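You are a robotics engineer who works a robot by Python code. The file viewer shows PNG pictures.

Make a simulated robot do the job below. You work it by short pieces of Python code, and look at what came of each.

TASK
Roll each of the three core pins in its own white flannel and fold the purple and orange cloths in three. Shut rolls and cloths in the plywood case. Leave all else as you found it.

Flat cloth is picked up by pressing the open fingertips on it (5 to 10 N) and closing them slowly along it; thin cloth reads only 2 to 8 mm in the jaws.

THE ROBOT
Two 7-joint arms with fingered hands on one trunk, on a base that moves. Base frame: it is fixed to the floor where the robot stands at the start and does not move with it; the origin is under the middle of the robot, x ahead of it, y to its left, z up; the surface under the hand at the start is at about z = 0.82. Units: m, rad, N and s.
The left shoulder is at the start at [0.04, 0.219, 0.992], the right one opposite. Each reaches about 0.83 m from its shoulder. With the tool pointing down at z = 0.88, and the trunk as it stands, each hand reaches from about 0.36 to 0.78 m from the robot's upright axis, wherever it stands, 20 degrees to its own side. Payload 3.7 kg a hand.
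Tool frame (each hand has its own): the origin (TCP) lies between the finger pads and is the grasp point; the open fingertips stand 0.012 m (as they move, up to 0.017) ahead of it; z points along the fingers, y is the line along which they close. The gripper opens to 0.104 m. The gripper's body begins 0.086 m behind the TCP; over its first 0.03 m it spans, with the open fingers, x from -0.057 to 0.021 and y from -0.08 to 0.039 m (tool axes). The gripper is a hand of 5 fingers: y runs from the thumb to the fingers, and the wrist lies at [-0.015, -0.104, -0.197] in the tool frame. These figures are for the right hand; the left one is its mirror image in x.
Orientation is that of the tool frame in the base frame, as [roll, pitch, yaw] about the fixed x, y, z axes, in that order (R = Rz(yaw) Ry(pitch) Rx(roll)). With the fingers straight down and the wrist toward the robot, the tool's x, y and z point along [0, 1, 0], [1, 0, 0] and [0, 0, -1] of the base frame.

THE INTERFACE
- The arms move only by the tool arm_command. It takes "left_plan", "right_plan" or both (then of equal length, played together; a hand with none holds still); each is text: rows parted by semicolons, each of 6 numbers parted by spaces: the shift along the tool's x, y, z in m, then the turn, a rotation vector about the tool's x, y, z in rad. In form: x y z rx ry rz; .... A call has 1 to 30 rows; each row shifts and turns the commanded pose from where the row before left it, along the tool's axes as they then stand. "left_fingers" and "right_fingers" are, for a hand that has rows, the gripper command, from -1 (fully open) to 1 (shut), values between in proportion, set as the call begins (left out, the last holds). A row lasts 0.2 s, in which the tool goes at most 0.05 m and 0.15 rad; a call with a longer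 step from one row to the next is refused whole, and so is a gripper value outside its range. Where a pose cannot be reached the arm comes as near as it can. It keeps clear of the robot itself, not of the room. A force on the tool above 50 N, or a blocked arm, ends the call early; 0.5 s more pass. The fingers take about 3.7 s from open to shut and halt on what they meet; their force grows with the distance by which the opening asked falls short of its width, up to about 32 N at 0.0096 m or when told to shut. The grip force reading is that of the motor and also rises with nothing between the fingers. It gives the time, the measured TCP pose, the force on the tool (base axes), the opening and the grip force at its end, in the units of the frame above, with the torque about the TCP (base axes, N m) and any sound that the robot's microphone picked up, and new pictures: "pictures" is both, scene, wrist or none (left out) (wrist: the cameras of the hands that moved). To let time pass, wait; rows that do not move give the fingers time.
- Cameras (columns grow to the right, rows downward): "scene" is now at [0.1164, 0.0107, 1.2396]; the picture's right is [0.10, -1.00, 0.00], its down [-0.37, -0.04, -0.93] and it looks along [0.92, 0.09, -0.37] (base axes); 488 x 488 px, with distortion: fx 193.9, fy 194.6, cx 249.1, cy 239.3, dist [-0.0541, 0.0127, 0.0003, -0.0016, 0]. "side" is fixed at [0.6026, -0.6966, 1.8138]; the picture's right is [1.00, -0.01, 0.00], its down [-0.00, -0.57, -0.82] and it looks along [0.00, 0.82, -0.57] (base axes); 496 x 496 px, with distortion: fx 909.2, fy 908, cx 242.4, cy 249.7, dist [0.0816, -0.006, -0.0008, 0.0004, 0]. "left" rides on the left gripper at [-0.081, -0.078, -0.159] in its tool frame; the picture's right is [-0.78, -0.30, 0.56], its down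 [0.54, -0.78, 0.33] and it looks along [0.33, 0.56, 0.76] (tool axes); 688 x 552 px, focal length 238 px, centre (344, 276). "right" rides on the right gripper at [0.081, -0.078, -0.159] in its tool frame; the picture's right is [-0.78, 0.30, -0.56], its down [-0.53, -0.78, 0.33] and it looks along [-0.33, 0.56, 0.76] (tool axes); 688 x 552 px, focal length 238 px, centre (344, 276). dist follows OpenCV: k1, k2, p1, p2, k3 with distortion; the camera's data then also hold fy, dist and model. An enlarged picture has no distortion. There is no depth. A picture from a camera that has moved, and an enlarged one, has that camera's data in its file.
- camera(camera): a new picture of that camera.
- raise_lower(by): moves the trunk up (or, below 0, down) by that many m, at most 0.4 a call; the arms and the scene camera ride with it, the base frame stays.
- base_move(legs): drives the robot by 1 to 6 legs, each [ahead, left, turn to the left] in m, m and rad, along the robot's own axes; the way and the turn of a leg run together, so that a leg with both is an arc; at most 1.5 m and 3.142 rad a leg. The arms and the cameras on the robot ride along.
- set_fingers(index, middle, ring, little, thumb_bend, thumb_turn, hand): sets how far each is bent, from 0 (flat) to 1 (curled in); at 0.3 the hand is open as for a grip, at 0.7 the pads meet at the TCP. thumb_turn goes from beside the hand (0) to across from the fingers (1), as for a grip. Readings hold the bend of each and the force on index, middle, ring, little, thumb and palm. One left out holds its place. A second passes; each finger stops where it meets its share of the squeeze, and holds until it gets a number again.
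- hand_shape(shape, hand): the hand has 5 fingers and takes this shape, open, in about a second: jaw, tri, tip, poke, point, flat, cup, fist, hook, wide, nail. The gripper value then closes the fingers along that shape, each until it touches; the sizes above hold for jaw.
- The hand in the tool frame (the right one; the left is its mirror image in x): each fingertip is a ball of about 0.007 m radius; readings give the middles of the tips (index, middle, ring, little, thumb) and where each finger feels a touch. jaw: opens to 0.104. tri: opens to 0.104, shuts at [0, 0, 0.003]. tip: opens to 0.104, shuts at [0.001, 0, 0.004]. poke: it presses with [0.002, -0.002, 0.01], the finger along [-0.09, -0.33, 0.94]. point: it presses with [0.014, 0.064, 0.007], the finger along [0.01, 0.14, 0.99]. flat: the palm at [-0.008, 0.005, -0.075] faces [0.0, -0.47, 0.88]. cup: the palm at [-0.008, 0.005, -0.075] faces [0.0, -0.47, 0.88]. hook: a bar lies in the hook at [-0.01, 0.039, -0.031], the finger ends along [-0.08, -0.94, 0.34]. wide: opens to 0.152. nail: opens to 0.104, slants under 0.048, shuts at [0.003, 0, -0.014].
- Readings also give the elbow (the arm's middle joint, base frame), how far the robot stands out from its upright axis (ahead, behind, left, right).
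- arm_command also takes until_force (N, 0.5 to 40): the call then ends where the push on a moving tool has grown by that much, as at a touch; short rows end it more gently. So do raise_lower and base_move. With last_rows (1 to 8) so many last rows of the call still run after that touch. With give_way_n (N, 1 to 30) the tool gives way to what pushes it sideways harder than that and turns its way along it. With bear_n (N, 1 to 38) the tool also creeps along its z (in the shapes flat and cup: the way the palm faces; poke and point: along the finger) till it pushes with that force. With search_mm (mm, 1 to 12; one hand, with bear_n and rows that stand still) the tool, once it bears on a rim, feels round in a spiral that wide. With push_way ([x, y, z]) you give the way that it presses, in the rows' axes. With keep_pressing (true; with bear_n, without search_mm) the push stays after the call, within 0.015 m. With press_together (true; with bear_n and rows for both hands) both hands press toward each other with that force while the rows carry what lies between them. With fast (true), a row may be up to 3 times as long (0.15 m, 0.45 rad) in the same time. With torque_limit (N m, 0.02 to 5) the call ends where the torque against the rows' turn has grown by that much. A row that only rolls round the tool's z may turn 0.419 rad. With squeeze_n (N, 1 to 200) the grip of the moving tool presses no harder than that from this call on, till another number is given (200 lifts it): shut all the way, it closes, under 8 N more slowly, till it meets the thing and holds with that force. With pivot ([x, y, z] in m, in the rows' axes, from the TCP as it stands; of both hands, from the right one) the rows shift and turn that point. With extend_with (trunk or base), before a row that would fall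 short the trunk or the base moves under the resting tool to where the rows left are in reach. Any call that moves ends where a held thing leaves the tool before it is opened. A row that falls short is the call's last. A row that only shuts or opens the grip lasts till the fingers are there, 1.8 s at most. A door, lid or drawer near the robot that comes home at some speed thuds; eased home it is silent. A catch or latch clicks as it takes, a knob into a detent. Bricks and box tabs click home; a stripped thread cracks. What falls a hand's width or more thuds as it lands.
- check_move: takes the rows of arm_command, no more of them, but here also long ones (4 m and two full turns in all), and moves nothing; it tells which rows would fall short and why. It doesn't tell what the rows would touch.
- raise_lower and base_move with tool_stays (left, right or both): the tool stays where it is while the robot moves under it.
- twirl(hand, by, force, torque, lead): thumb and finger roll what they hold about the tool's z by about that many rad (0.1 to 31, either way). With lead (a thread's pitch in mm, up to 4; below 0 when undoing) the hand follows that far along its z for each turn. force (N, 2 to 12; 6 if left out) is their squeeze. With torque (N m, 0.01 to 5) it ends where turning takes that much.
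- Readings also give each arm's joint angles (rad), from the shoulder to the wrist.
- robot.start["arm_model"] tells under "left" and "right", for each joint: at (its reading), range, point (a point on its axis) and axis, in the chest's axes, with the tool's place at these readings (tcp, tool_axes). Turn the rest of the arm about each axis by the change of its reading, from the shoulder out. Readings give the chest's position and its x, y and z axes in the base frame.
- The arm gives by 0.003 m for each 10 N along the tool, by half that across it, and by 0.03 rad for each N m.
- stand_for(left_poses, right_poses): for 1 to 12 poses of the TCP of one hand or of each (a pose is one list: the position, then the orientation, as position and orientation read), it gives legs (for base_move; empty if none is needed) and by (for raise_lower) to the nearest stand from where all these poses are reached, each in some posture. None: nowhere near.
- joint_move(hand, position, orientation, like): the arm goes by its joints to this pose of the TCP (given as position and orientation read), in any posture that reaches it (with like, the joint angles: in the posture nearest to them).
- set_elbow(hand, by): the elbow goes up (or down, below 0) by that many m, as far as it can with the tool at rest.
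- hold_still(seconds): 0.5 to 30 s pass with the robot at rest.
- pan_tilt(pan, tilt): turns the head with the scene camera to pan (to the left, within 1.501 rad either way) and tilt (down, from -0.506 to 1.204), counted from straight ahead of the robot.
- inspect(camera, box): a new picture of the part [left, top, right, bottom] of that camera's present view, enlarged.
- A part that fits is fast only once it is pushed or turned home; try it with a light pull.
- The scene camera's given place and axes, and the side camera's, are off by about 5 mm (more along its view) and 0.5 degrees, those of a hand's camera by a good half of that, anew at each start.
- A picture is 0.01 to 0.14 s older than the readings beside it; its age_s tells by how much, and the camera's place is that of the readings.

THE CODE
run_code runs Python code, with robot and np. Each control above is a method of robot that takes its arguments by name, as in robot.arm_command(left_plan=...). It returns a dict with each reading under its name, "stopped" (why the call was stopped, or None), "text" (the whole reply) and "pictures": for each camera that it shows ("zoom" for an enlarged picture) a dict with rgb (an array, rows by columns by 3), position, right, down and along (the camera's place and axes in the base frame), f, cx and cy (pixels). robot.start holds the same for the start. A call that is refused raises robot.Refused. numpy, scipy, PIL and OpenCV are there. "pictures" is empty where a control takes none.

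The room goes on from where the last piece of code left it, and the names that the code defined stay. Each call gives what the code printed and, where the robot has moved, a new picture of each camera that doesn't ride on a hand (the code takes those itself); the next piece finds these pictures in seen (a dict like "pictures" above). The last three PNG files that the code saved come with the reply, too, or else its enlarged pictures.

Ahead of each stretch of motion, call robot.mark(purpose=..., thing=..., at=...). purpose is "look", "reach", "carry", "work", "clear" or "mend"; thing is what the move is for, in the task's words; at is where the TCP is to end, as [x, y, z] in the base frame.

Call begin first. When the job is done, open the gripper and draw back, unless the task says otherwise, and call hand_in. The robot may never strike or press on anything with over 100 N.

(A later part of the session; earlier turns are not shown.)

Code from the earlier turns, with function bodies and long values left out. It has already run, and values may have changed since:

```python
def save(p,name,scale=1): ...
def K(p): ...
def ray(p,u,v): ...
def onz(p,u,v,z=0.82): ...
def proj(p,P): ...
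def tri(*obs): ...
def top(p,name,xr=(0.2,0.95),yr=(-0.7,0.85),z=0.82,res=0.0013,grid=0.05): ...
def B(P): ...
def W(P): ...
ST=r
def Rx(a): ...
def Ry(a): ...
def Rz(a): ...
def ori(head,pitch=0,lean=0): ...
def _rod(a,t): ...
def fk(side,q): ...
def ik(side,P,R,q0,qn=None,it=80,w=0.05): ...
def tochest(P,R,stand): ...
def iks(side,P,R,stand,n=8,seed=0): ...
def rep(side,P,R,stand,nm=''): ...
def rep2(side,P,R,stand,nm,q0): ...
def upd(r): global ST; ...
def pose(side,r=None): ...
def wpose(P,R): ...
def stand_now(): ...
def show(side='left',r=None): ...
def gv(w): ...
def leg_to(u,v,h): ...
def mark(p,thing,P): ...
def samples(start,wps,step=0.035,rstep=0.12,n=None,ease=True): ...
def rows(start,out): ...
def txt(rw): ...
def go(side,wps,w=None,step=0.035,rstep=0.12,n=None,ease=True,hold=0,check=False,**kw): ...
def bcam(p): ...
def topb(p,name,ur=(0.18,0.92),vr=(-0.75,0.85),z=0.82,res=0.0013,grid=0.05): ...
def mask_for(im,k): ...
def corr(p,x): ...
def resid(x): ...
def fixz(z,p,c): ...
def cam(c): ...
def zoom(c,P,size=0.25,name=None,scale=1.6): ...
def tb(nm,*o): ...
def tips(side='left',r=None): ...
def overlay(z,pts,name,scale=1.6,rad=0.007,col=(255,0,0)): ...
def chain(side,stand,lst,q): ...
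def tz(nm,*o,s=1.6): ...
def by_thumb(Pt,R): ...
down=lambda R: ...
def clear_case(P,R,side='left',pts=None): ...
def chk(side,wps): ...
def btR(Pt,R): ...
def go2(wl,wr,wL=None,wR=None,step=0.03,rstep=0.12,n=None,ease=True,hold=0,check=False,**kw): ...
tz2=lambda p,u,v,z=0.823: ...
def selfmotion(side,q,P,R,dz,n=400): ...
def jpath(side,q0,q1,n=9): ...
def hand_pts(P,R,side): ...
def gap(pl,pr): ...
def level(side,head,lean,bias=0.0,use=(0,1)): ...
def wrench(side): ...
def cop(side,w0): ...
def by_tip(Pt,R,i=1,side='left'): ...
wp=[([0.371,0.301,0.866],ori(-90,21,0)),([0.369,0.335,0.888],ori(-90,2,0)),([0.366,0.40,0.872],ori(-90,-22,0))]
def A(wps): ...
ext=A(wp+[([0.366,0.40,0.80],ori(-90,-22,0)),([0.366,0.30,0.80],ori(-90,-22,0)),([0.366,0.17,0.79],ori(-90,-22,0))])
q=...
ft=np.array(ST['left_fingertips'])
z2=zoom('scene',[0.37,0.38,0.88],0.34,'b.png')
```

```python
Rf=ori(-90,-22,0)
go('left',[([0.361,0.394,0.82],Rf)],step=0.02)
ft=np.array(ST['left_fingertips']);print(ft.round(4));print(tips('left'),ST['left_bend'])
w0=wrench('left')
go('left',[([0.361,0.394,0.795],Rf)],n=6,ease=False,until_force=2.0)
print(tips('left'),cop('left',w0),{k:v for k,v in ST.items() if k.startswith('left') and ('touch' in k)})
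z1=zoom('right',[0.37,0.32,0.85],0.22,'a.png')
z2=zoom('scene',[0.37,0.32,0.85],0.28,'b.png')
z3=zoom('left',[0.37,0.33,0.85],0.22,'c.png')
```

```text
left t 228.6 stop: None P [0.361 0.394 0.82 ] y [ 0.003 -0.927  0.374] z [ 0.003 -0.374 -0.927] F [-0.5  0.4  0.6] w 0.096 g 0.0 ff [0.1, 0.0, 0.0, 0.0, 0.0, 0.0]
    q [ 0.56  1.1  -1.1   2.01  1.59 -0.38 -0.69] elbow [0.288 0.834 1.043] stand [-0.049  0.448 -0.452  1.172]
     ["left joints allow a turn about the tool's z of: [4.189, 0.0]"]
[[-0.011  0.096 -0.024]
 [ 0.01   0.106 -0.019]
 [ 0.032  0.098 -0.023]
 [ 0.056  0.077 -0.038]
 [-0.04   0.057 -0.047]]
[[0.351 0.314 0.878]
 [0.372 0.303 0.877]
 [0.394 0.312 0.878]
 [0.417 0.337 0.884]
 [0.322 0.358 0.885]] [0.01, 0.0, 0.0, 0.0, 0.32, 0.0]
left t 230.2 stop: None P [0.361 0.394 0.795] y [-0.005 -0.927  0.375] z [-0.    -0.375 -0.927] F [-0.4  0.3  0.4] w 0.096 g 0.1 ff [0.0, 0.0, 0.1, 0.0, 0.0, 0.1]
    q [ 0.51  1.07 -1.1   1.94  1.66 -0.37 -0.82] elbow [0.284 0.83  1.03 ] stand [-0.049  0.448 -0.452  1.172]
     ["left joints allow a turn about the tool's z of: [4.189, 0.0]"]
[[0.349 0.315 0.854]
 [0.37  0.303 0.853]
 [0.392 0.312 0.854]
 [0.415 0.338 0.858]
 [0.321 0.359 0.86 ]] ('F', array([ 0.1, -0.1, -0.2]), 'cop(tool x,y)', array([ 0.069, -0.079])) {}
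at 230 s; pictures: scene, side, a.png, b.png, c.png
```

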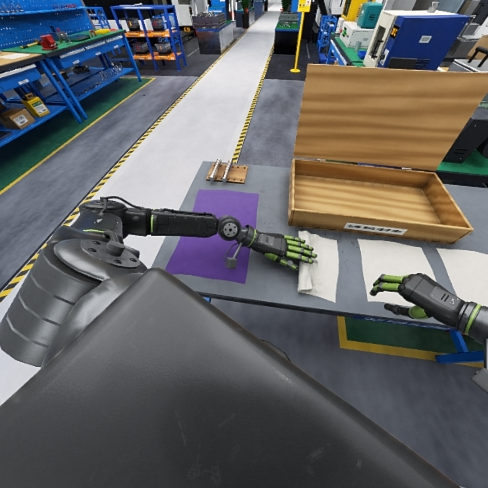

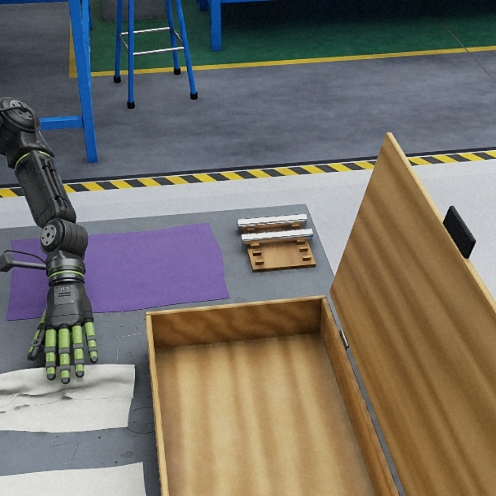

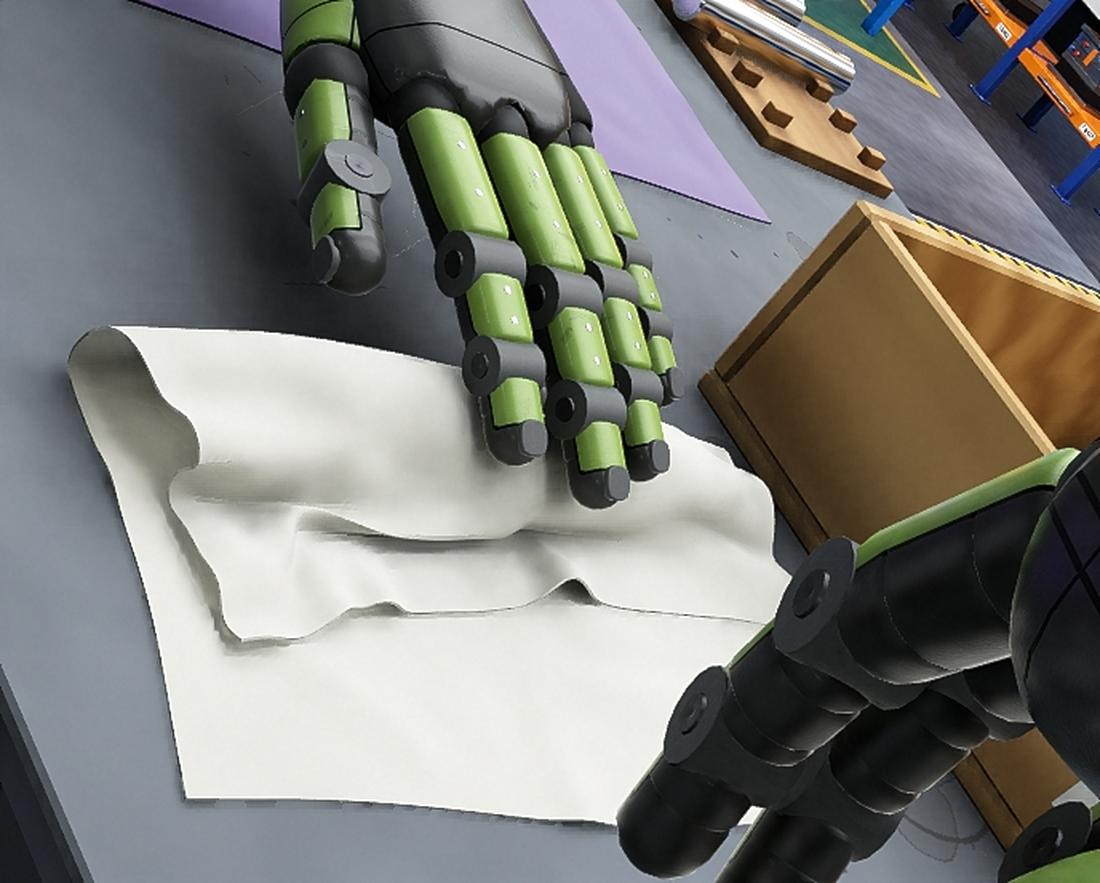

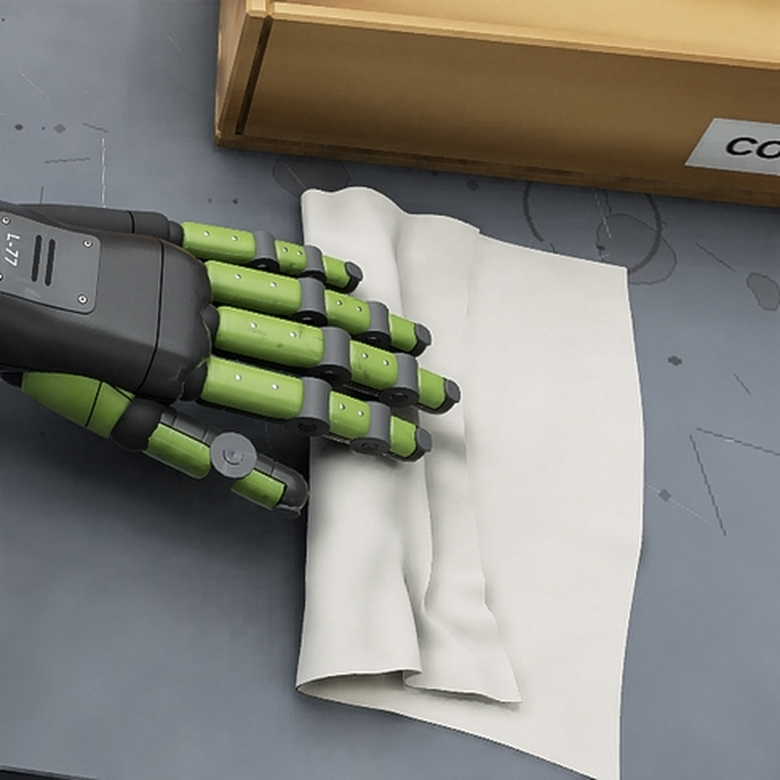

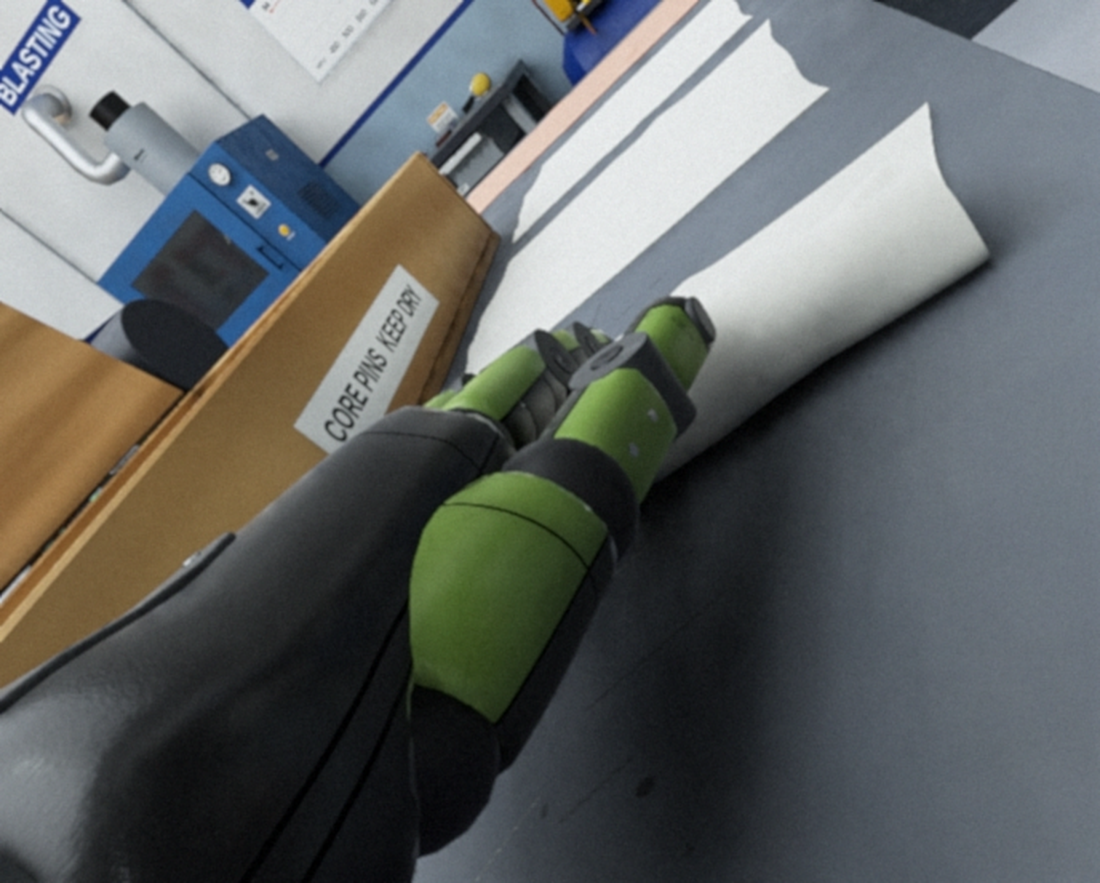

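```python
go('left',[([0.361,0.394,0.783],Rf)],n=4,ease=False,until_force=2.5)
print(tips('left'),cop('left',w0))
P,_=pose('left')
mark('work','core pin in its white flannel (roll)',P+[0,-0.06,-0.003])
go('left',[(P+[0,-0.06,-0.003],Rf)],n=10,bear_n=4,push_way=down(Rf))
print(tips('left'),cop('left',w0))
z1=zoom('right',[0.37,0.30,0.85],0.22,'a.png')
z2=zoom('scene',[0.37,0.30,0.85],0.28,'b.png')
z3=zoom('side',[0.37,0.30,0.85],0.28,'c.png')
```

```text
left t 231.6 stop: stopped in row 4 (left hand): the force on the tool changed by as much as was asked; the commanded pose now lies on the row's line, as far along as the tool got P [0.36  0.394 0.79 ] y [-0.006 -0.924  0.383] z [-0.002 -0.383 -0.924] F [-0.4  0.4  2.6] w 0.0 g 0.1 ff [0.1, 0.0, 0.0, 0.1, 0.0, 0.0]
    q [ 0.49  1.06 -1.09  1.92  1.7  -0.36 -0.88] elbow [0.283 0.829 1.025] stand [-0.049  0.448 -0.452  1.172]
     ["left joints allow a turn about the tool's z of: [4.189, 0.0]", "stopped in row 4 (left hand): the force on the tool changed by as much as was asked; the commanded pose now lies on the row's line, as far along as the tool got"]
[[0.348 0.313 0.851]
 [0.37  0.303 0.848]
 [0.392 0.313 0.85 ]
 [0.415 0.337 0.853]
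 [0.321 0.359 0.855]] ('F', array([ 0.1, -0. ,  2. ]), 'cop(tool x,y)', array([-0.023,  0.081]))
left t 234.4 stop: None P [0.361 0.333 0.789] y [ 0.004 -0.927  0.375] z [-0.    -0.375 -0.927] F [-0.6  0.7  4.1] w 0.0 g 0.0 ff [0.0, 0.1, 0.1, 0.1, 0.2, 0.0]
    q [ 0.59  0.88 -1.13  1.87  1.36 -0.41 -0.52] elbow [0.301 0.782 0.997] stand [-0.049  0.448 -0.452  1.172]
     ["left joints allow a turn about the tool's z of: [4.363, 0.0]"]
[[0.35  0.253 0.848]
 [0.372 0.242 0.846]
 [0.393 0.251 0.848]
 [0.416 0.277 0.848]
 [0.32  0.299 0.855]] ('F', array([-0.2,  0.3,  3.5]), 'cop(tool x,y)', array([-0.044,  0.046]))
at 235 s; pictures: scene, side, a.png, b.png, c.png
```

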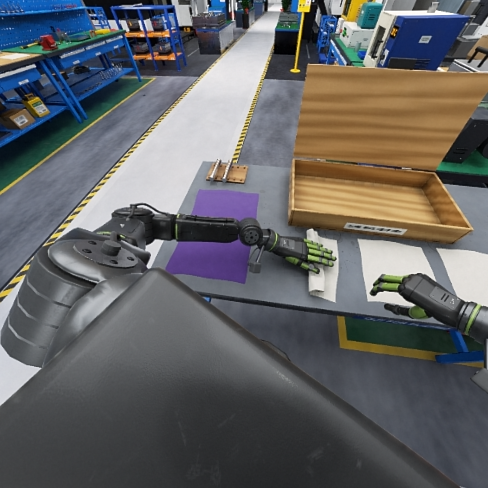

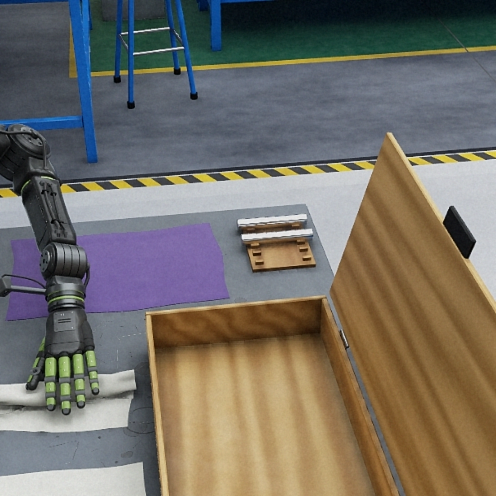

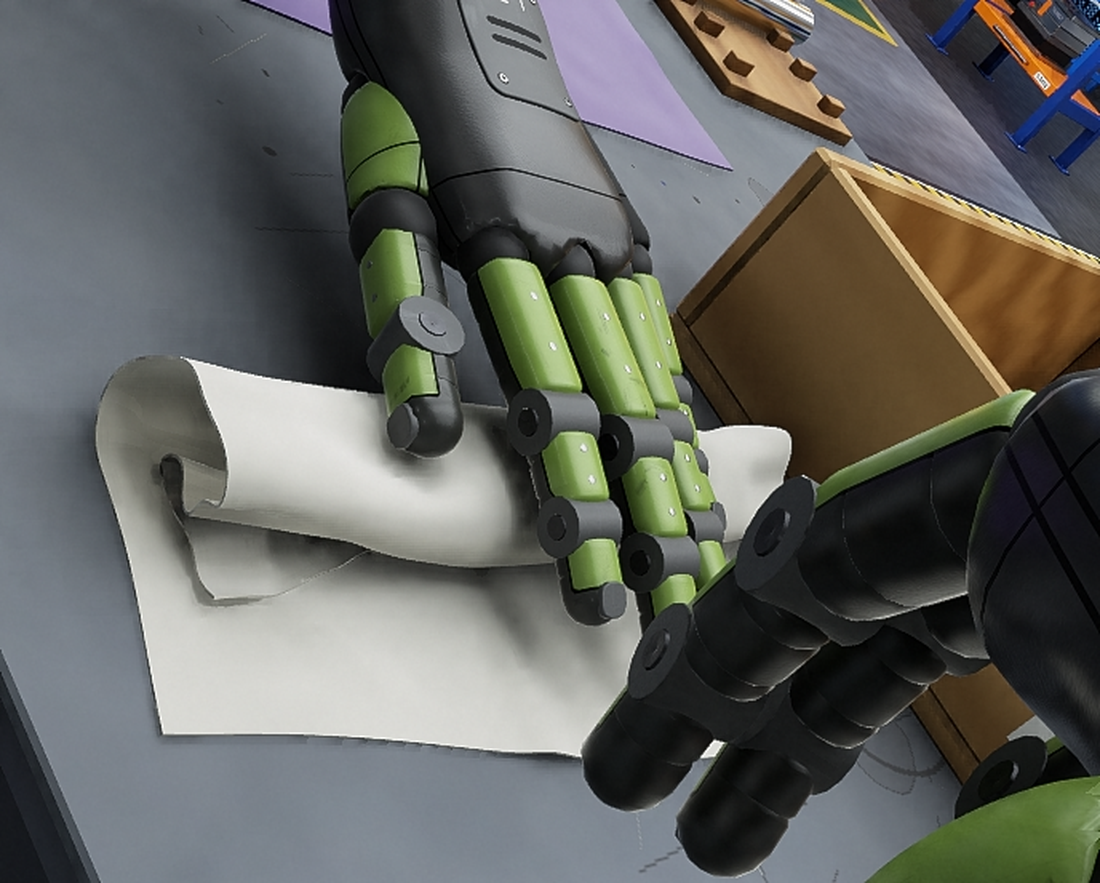

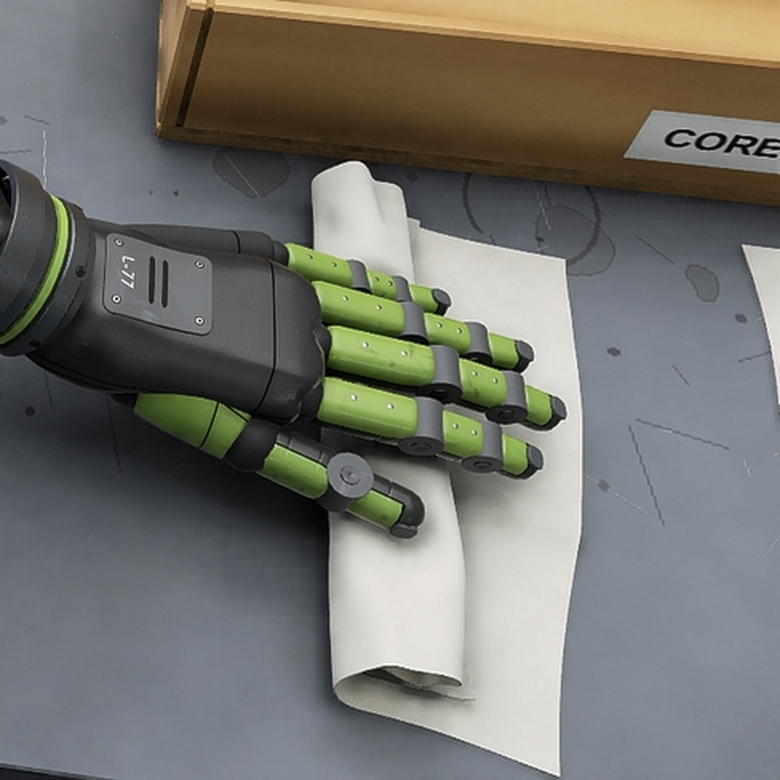

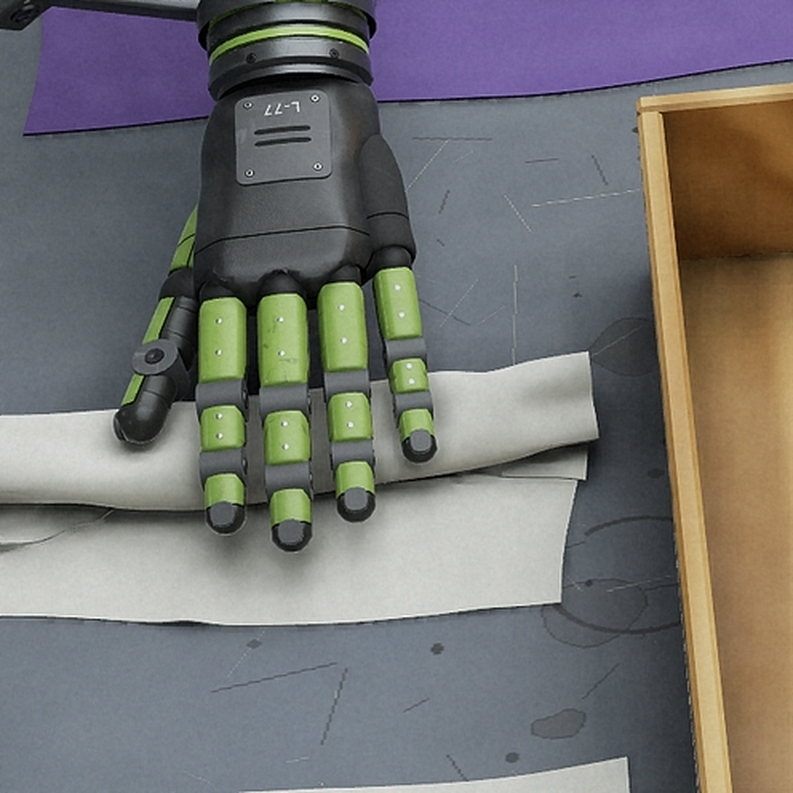

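```python
def flatpose(u,vc,zc,a,pitch,h=-0.062,head=-90,lean=0):
    R=ori(head,pitch,lean);c=a*np.array([0,0.883,0.469])+h*np.array([0,-0.469,0.883])
    return (np.array([u,vc,zc])-R@c,R)
print(flatpose(0.361,0.30,0.848,0.0265,-22)[0],pose('left')[0])
wp=[flatpose(0.361,0.30-d,0.848+0.03*d,0.0265-d,-22-d*110) for d in (0.0225,0.045)]
print([w[0].round(3) for w in wp])
mark('work','core pin in its white flannel (roll)',wp[-1][0])
go('left',wp,n=13,bear_n=4,push_way=down(ori(-90,-24.5,0)))
print(tips('left'),cop('left',w0))
z1=zoom('right',[0.37,0.26,0.85],0.22,'a.png')
z2=zoom('scene',[0.37,0.26,0.85],0.28,'b.png')
z3=zoom('side',[0.37,0.26,0.85],0.28,'c.png')
```

```text
[0.361 0.333 0.789] [0.361 0.333 0.789]
[array([0.361, 0.285, 0.787]), array([0.361, 0.238, 0.787])]
left t 238.4 stop: None P [0.361 0.238 0.788] y [ 0.003 -0.898  0.441] z [-0.002 -0.441 -0.898] F [-1.3  0.9  4.8] w 0.096 g 0.1 ff [0.1, 0.0, 0.1, 0.0, 0.0, 0.1]
    q [ 0.64  0.61 -1.14  1.68  1.24 -0.41 -0.46] elbow [0.309 0.703 0.96 ] stand [-0.049  0.448 -0.452  1.172]
     ["left joints allow a turn about the tool's z of: [0.0, -1.396]"]
[[0.349 0.162 0.852]
 [0.372 0.151 0.852]
 [0.393 0.16  0.853]
 [0.415 0.187 0.849]
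 [0.321 0.208 0.855]] ('F', array([-0.8,  0.5,  4.2]), 'cop(tool x,y)', array([-0.013, -0.007]))
at 238 s; pictures: scene, side, a.png, b.png, c.png
```

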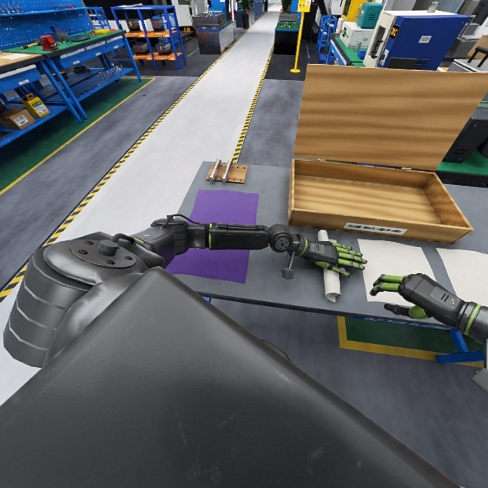

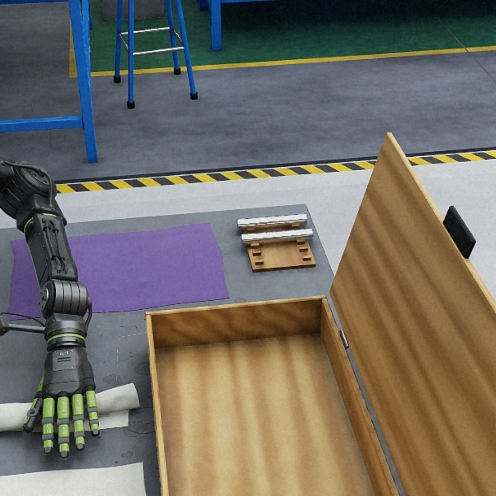

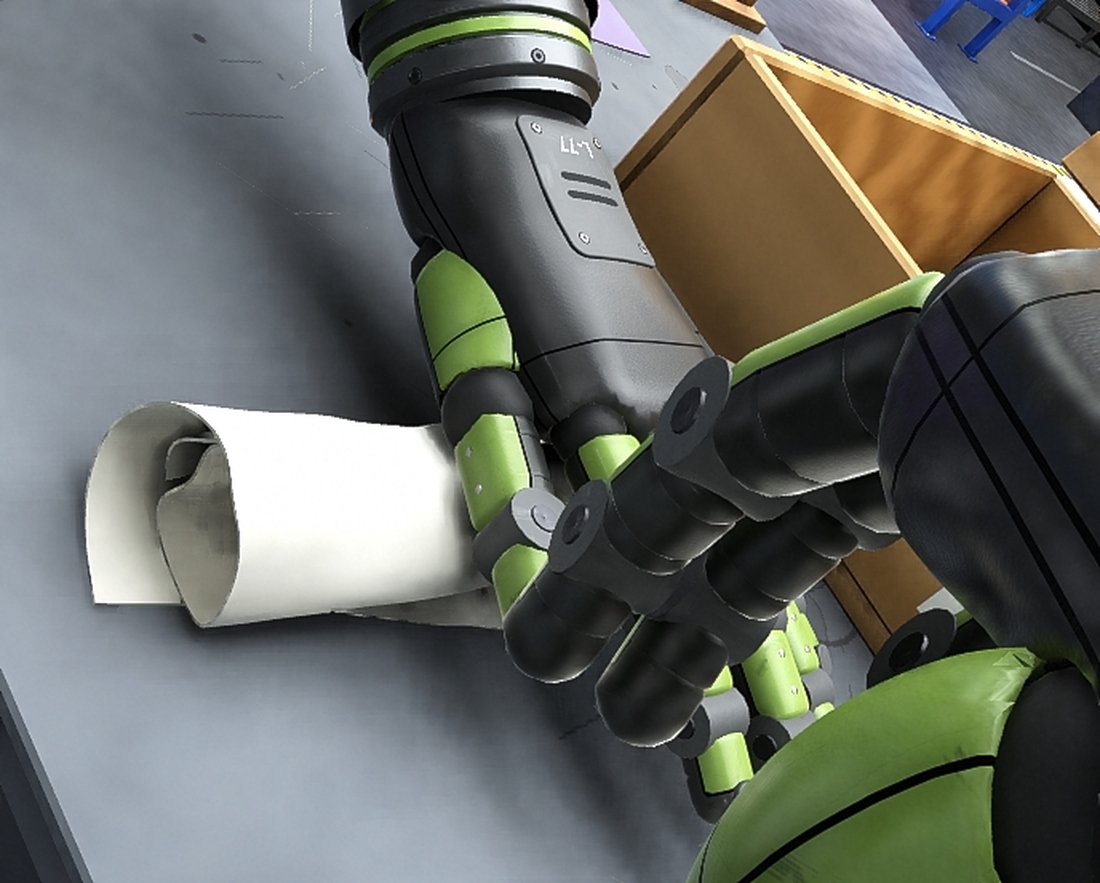

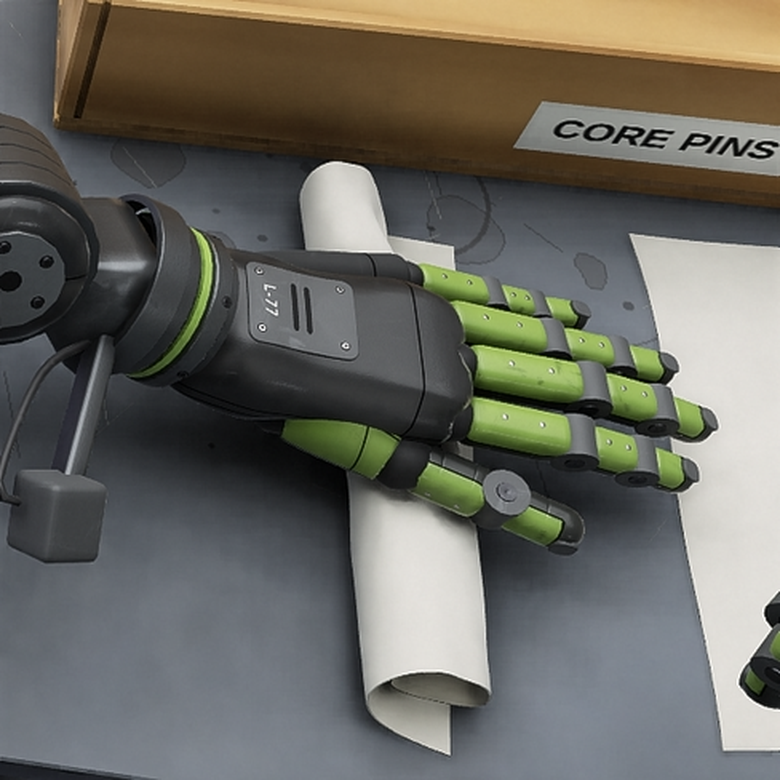

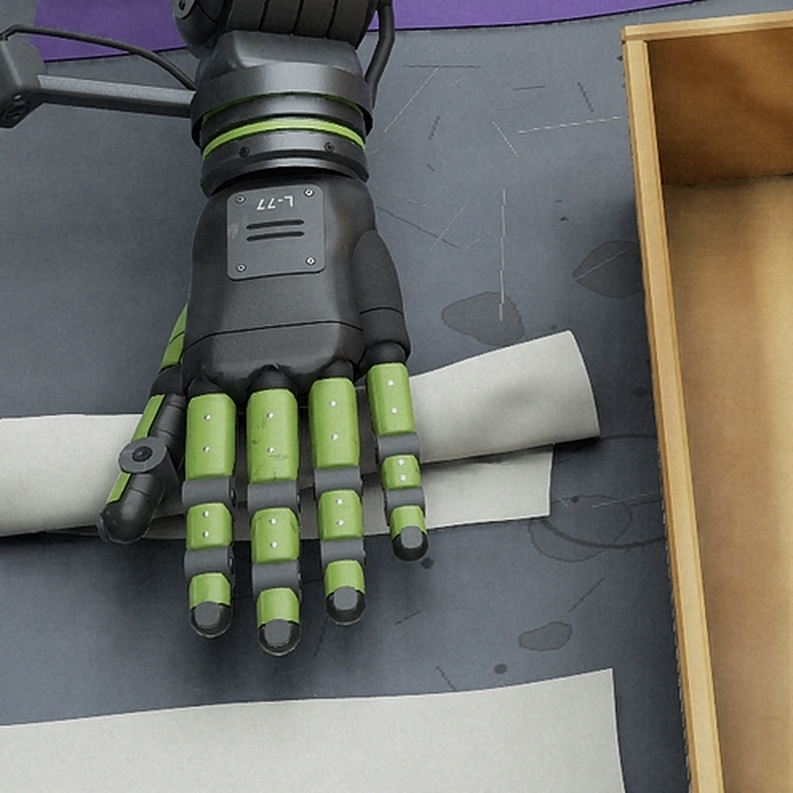

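```python
for nm,(x,y),zz in [('back near',(360,620),0.838),('front near',(485,620),0.838),('back',(348,490),0.838),('back far',(302,215),0.838),('front far',(385,215),0.838),('corner near',(450,753),0.823),('corner far',(453,245),0.823)]:
    print(nm,B(onz(z2,x/1.6,y/1.6,zz)).round(3))
wp=[flatpose(0.361,0.255-d,0.8503+0.02*d,-0.0185-d,-26.5-d*45,head=-90-d*200) for d in (0.0,0.016,0.032)]
print(pose('left')[0],[w[0].round(3) for w in wp])
```

```text
back near [0.283 0.273 0.838]
front near [0.289 0.23  0.838]
back [0.333 0.274 0.838]
back far [0.458 0.283 0.838]
front far [0.463 0.249 0.838]
corner near [0.246 0.241 0.823]
corner far [0.463 0.217 0.823]
[0.361 0.238 0.788] [array([0.361, 0.238, 0.788]), array([0.359, 0.205, 0.788]), array([0.355, 0.173, 0.789])]
at 238 s; pictures: none, as the robot has not moved
```

```python
wp=[flatpose(0.361,0.255-d,0.8503+0.02*d,-0.0185-d,-26.5-d*45,head=-90-d*160) for d in (0.016,0.032)]
mark('work','core pin in its white flannel (roll)',wp[-1][0])
go('left',wp,n=10,bear_n=4,push_way=down(ori(-90,-27,0)))
print(tips('left'),cop('left',w0))
z1=zoom('right',[0.33,0.23,0.85],0.2,'a.png')
z2=zoom('scene',[0.37,0.23,0.85],0.28,'b.png')
z3=zoom('side',[0.37,0.23,0.85],0.28,'c.png')
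```

```text
left t 240.8 stop: None P [0.357 0.172 0.788] y [-0.076 -0.879  0.471] z [-0.037 -0.47  -0.882] F [-0.8  0.3  3.6] w 0.096 g 0.0 ff [0.1, 0.1, 0.1, 0.0, 0.1, 0.1]
    q [ 0.73  0.42 -1.18  1.47  1.46 -0.43 -0.71] elbow [0.317 0.639 0.956] stand [-0.049  0.448 -0.452  1.172]
     ["left joints allow a turn about the tool's z of: [2.618, 0.0]"]
[[0.338 0.1   0.854]
 [0.359 0.087 0.855]
 [0.382 0.095 0.856]
 [0.406 0.119 0.852]
 [0.313 0.148 0.856]] ('F', array([-0.3, -0.1,  3. ]), 'cop(tool x,y)', array([-0.009, -0.051]))
at 242 s; pictures: scene, side, a.png, b.png, c.png
```

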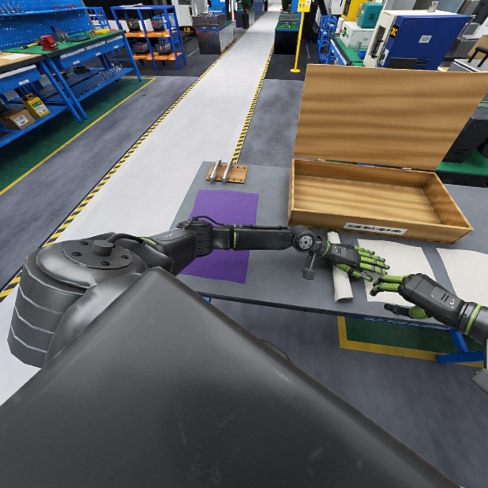

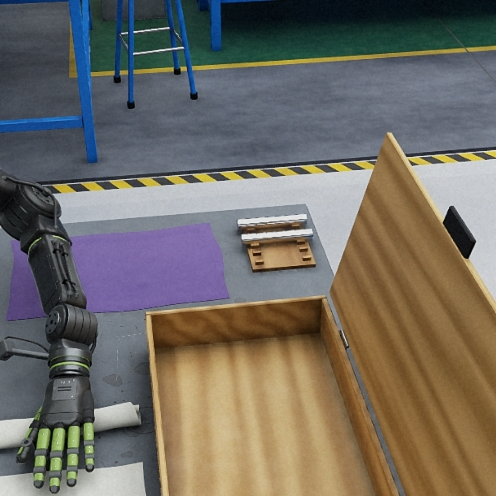

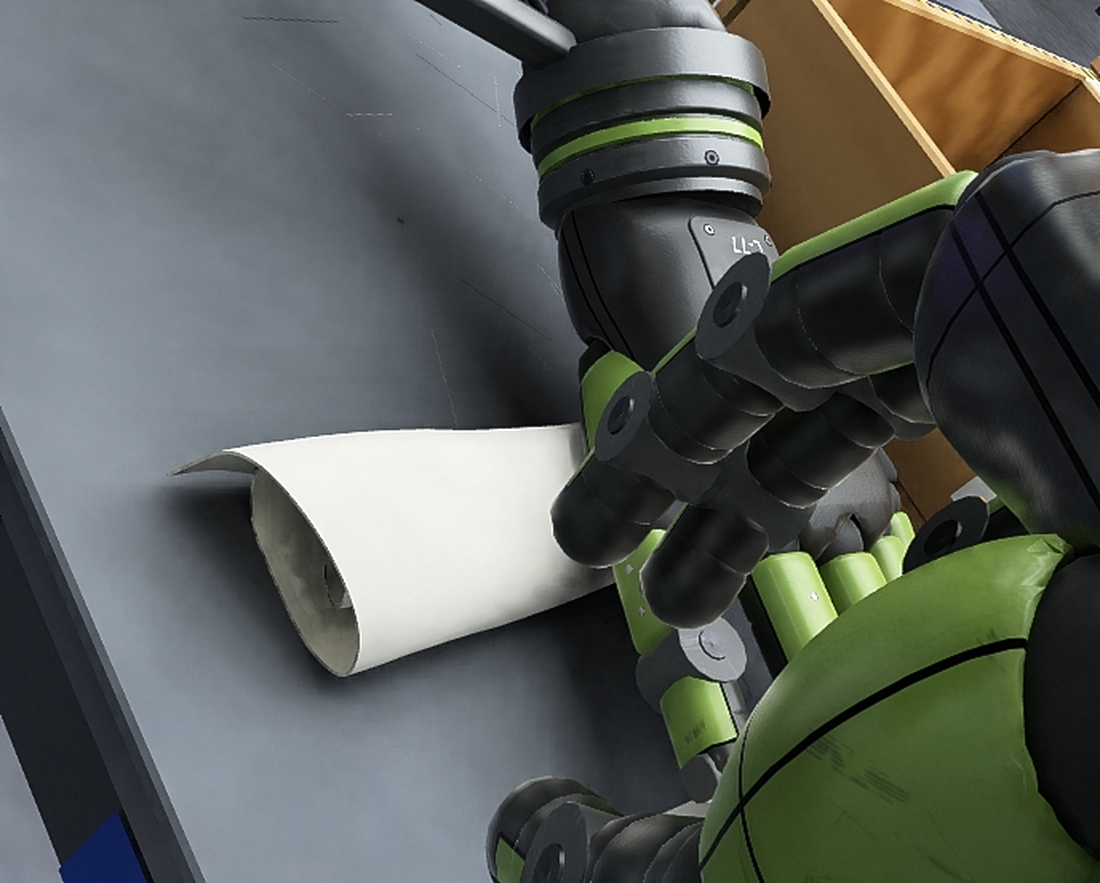

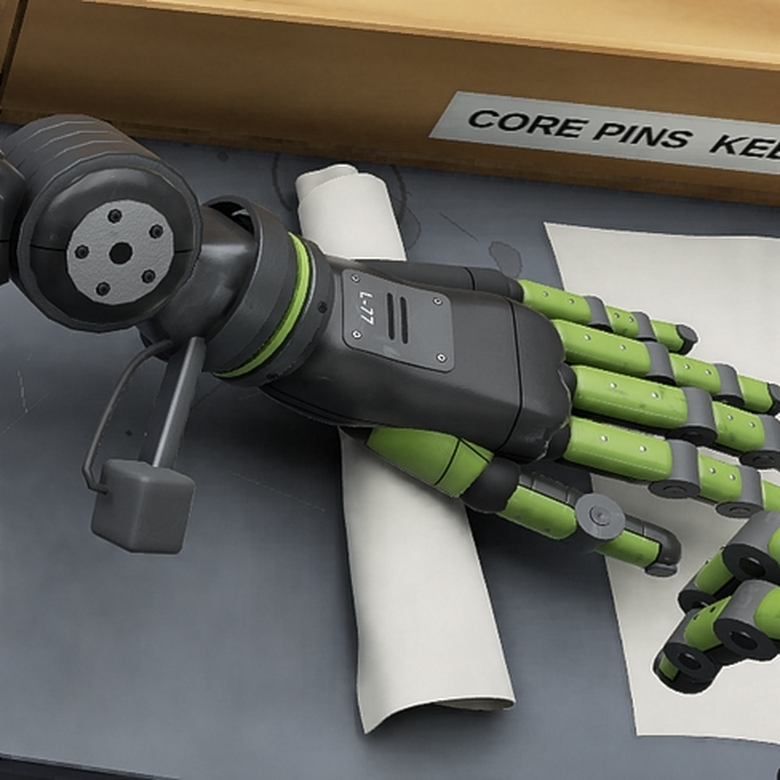

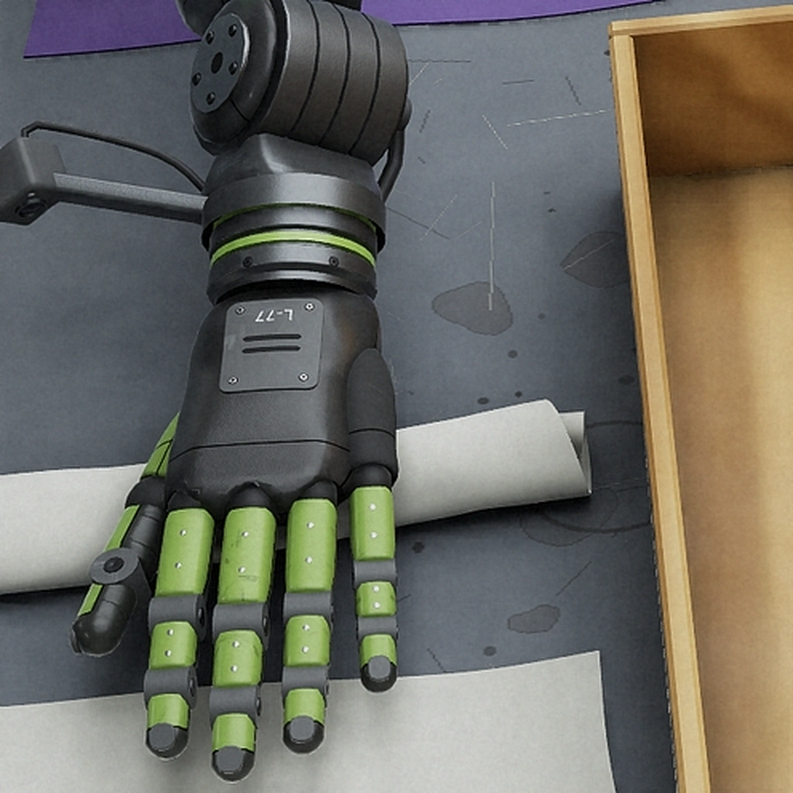

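```python
P,R=pose('left')
wp=[(P+[0,0.002,0.022],ori(-94,-26,0)),([0.364,0.205,0.86],ori(-90,-12,0)),([0.37,0.228,0.888],ori(-86,-1,0))]
mark('reach','first roll',[0.37,0.228,0.84])
go('left',wp,step=0.025)
upd(robot.hand_shape(shape='tri',hand='left'));show('left')
z1=zoom('right',[0.35,0.23,0.84],0.22,'a.png')
z2=zoom('scene',[0.37,0.23,0.84],0.28,'b.png')
z3=zoom('left',[0.37,0.23,0.84],0.26,'c.png')
```

```text
left t 243.6 stop: None P [0.37  0.229 0.888] y [ 0.068 -0.997  0.023] z [ 0.007 -0.022 -1.   ] F [0.1 0.2 0. ] w 0.096 g 0.1 ff [0.0, 0.0, 0.0, 0.1, 0.0, 0.1]
    q [ 1.03  0.46 -1.17  1.77  1.04 -1.12  0.12] elbow [0.369 0.628 1.03 ] stand [-0.049  0.448 -0.452  1.172]
     ["left joints allow a turn about the tool's z of: [2.793, -2.793]"]
left t 244.4 stop: None P [0.37  0.228 0.888] y [ 0.066 -0.998  0.023] z [ 0.006 -0.022 -1.   ] F [-0.1  0.3 -0.1] w 0.0998 g 0.0 ff [0.0, 0.1, 0.0, 0.1, 0.0, 0.1]
    q [ 1.03  0.46 -1.17  1.77  1.04 -1.12  0.11] elbow [0.369 0.628 1.03 ] stand [-0.049  0.448 -0.452  1.172]
at 244 s; pictures: scene, side, a.png, b.png, c.png
```

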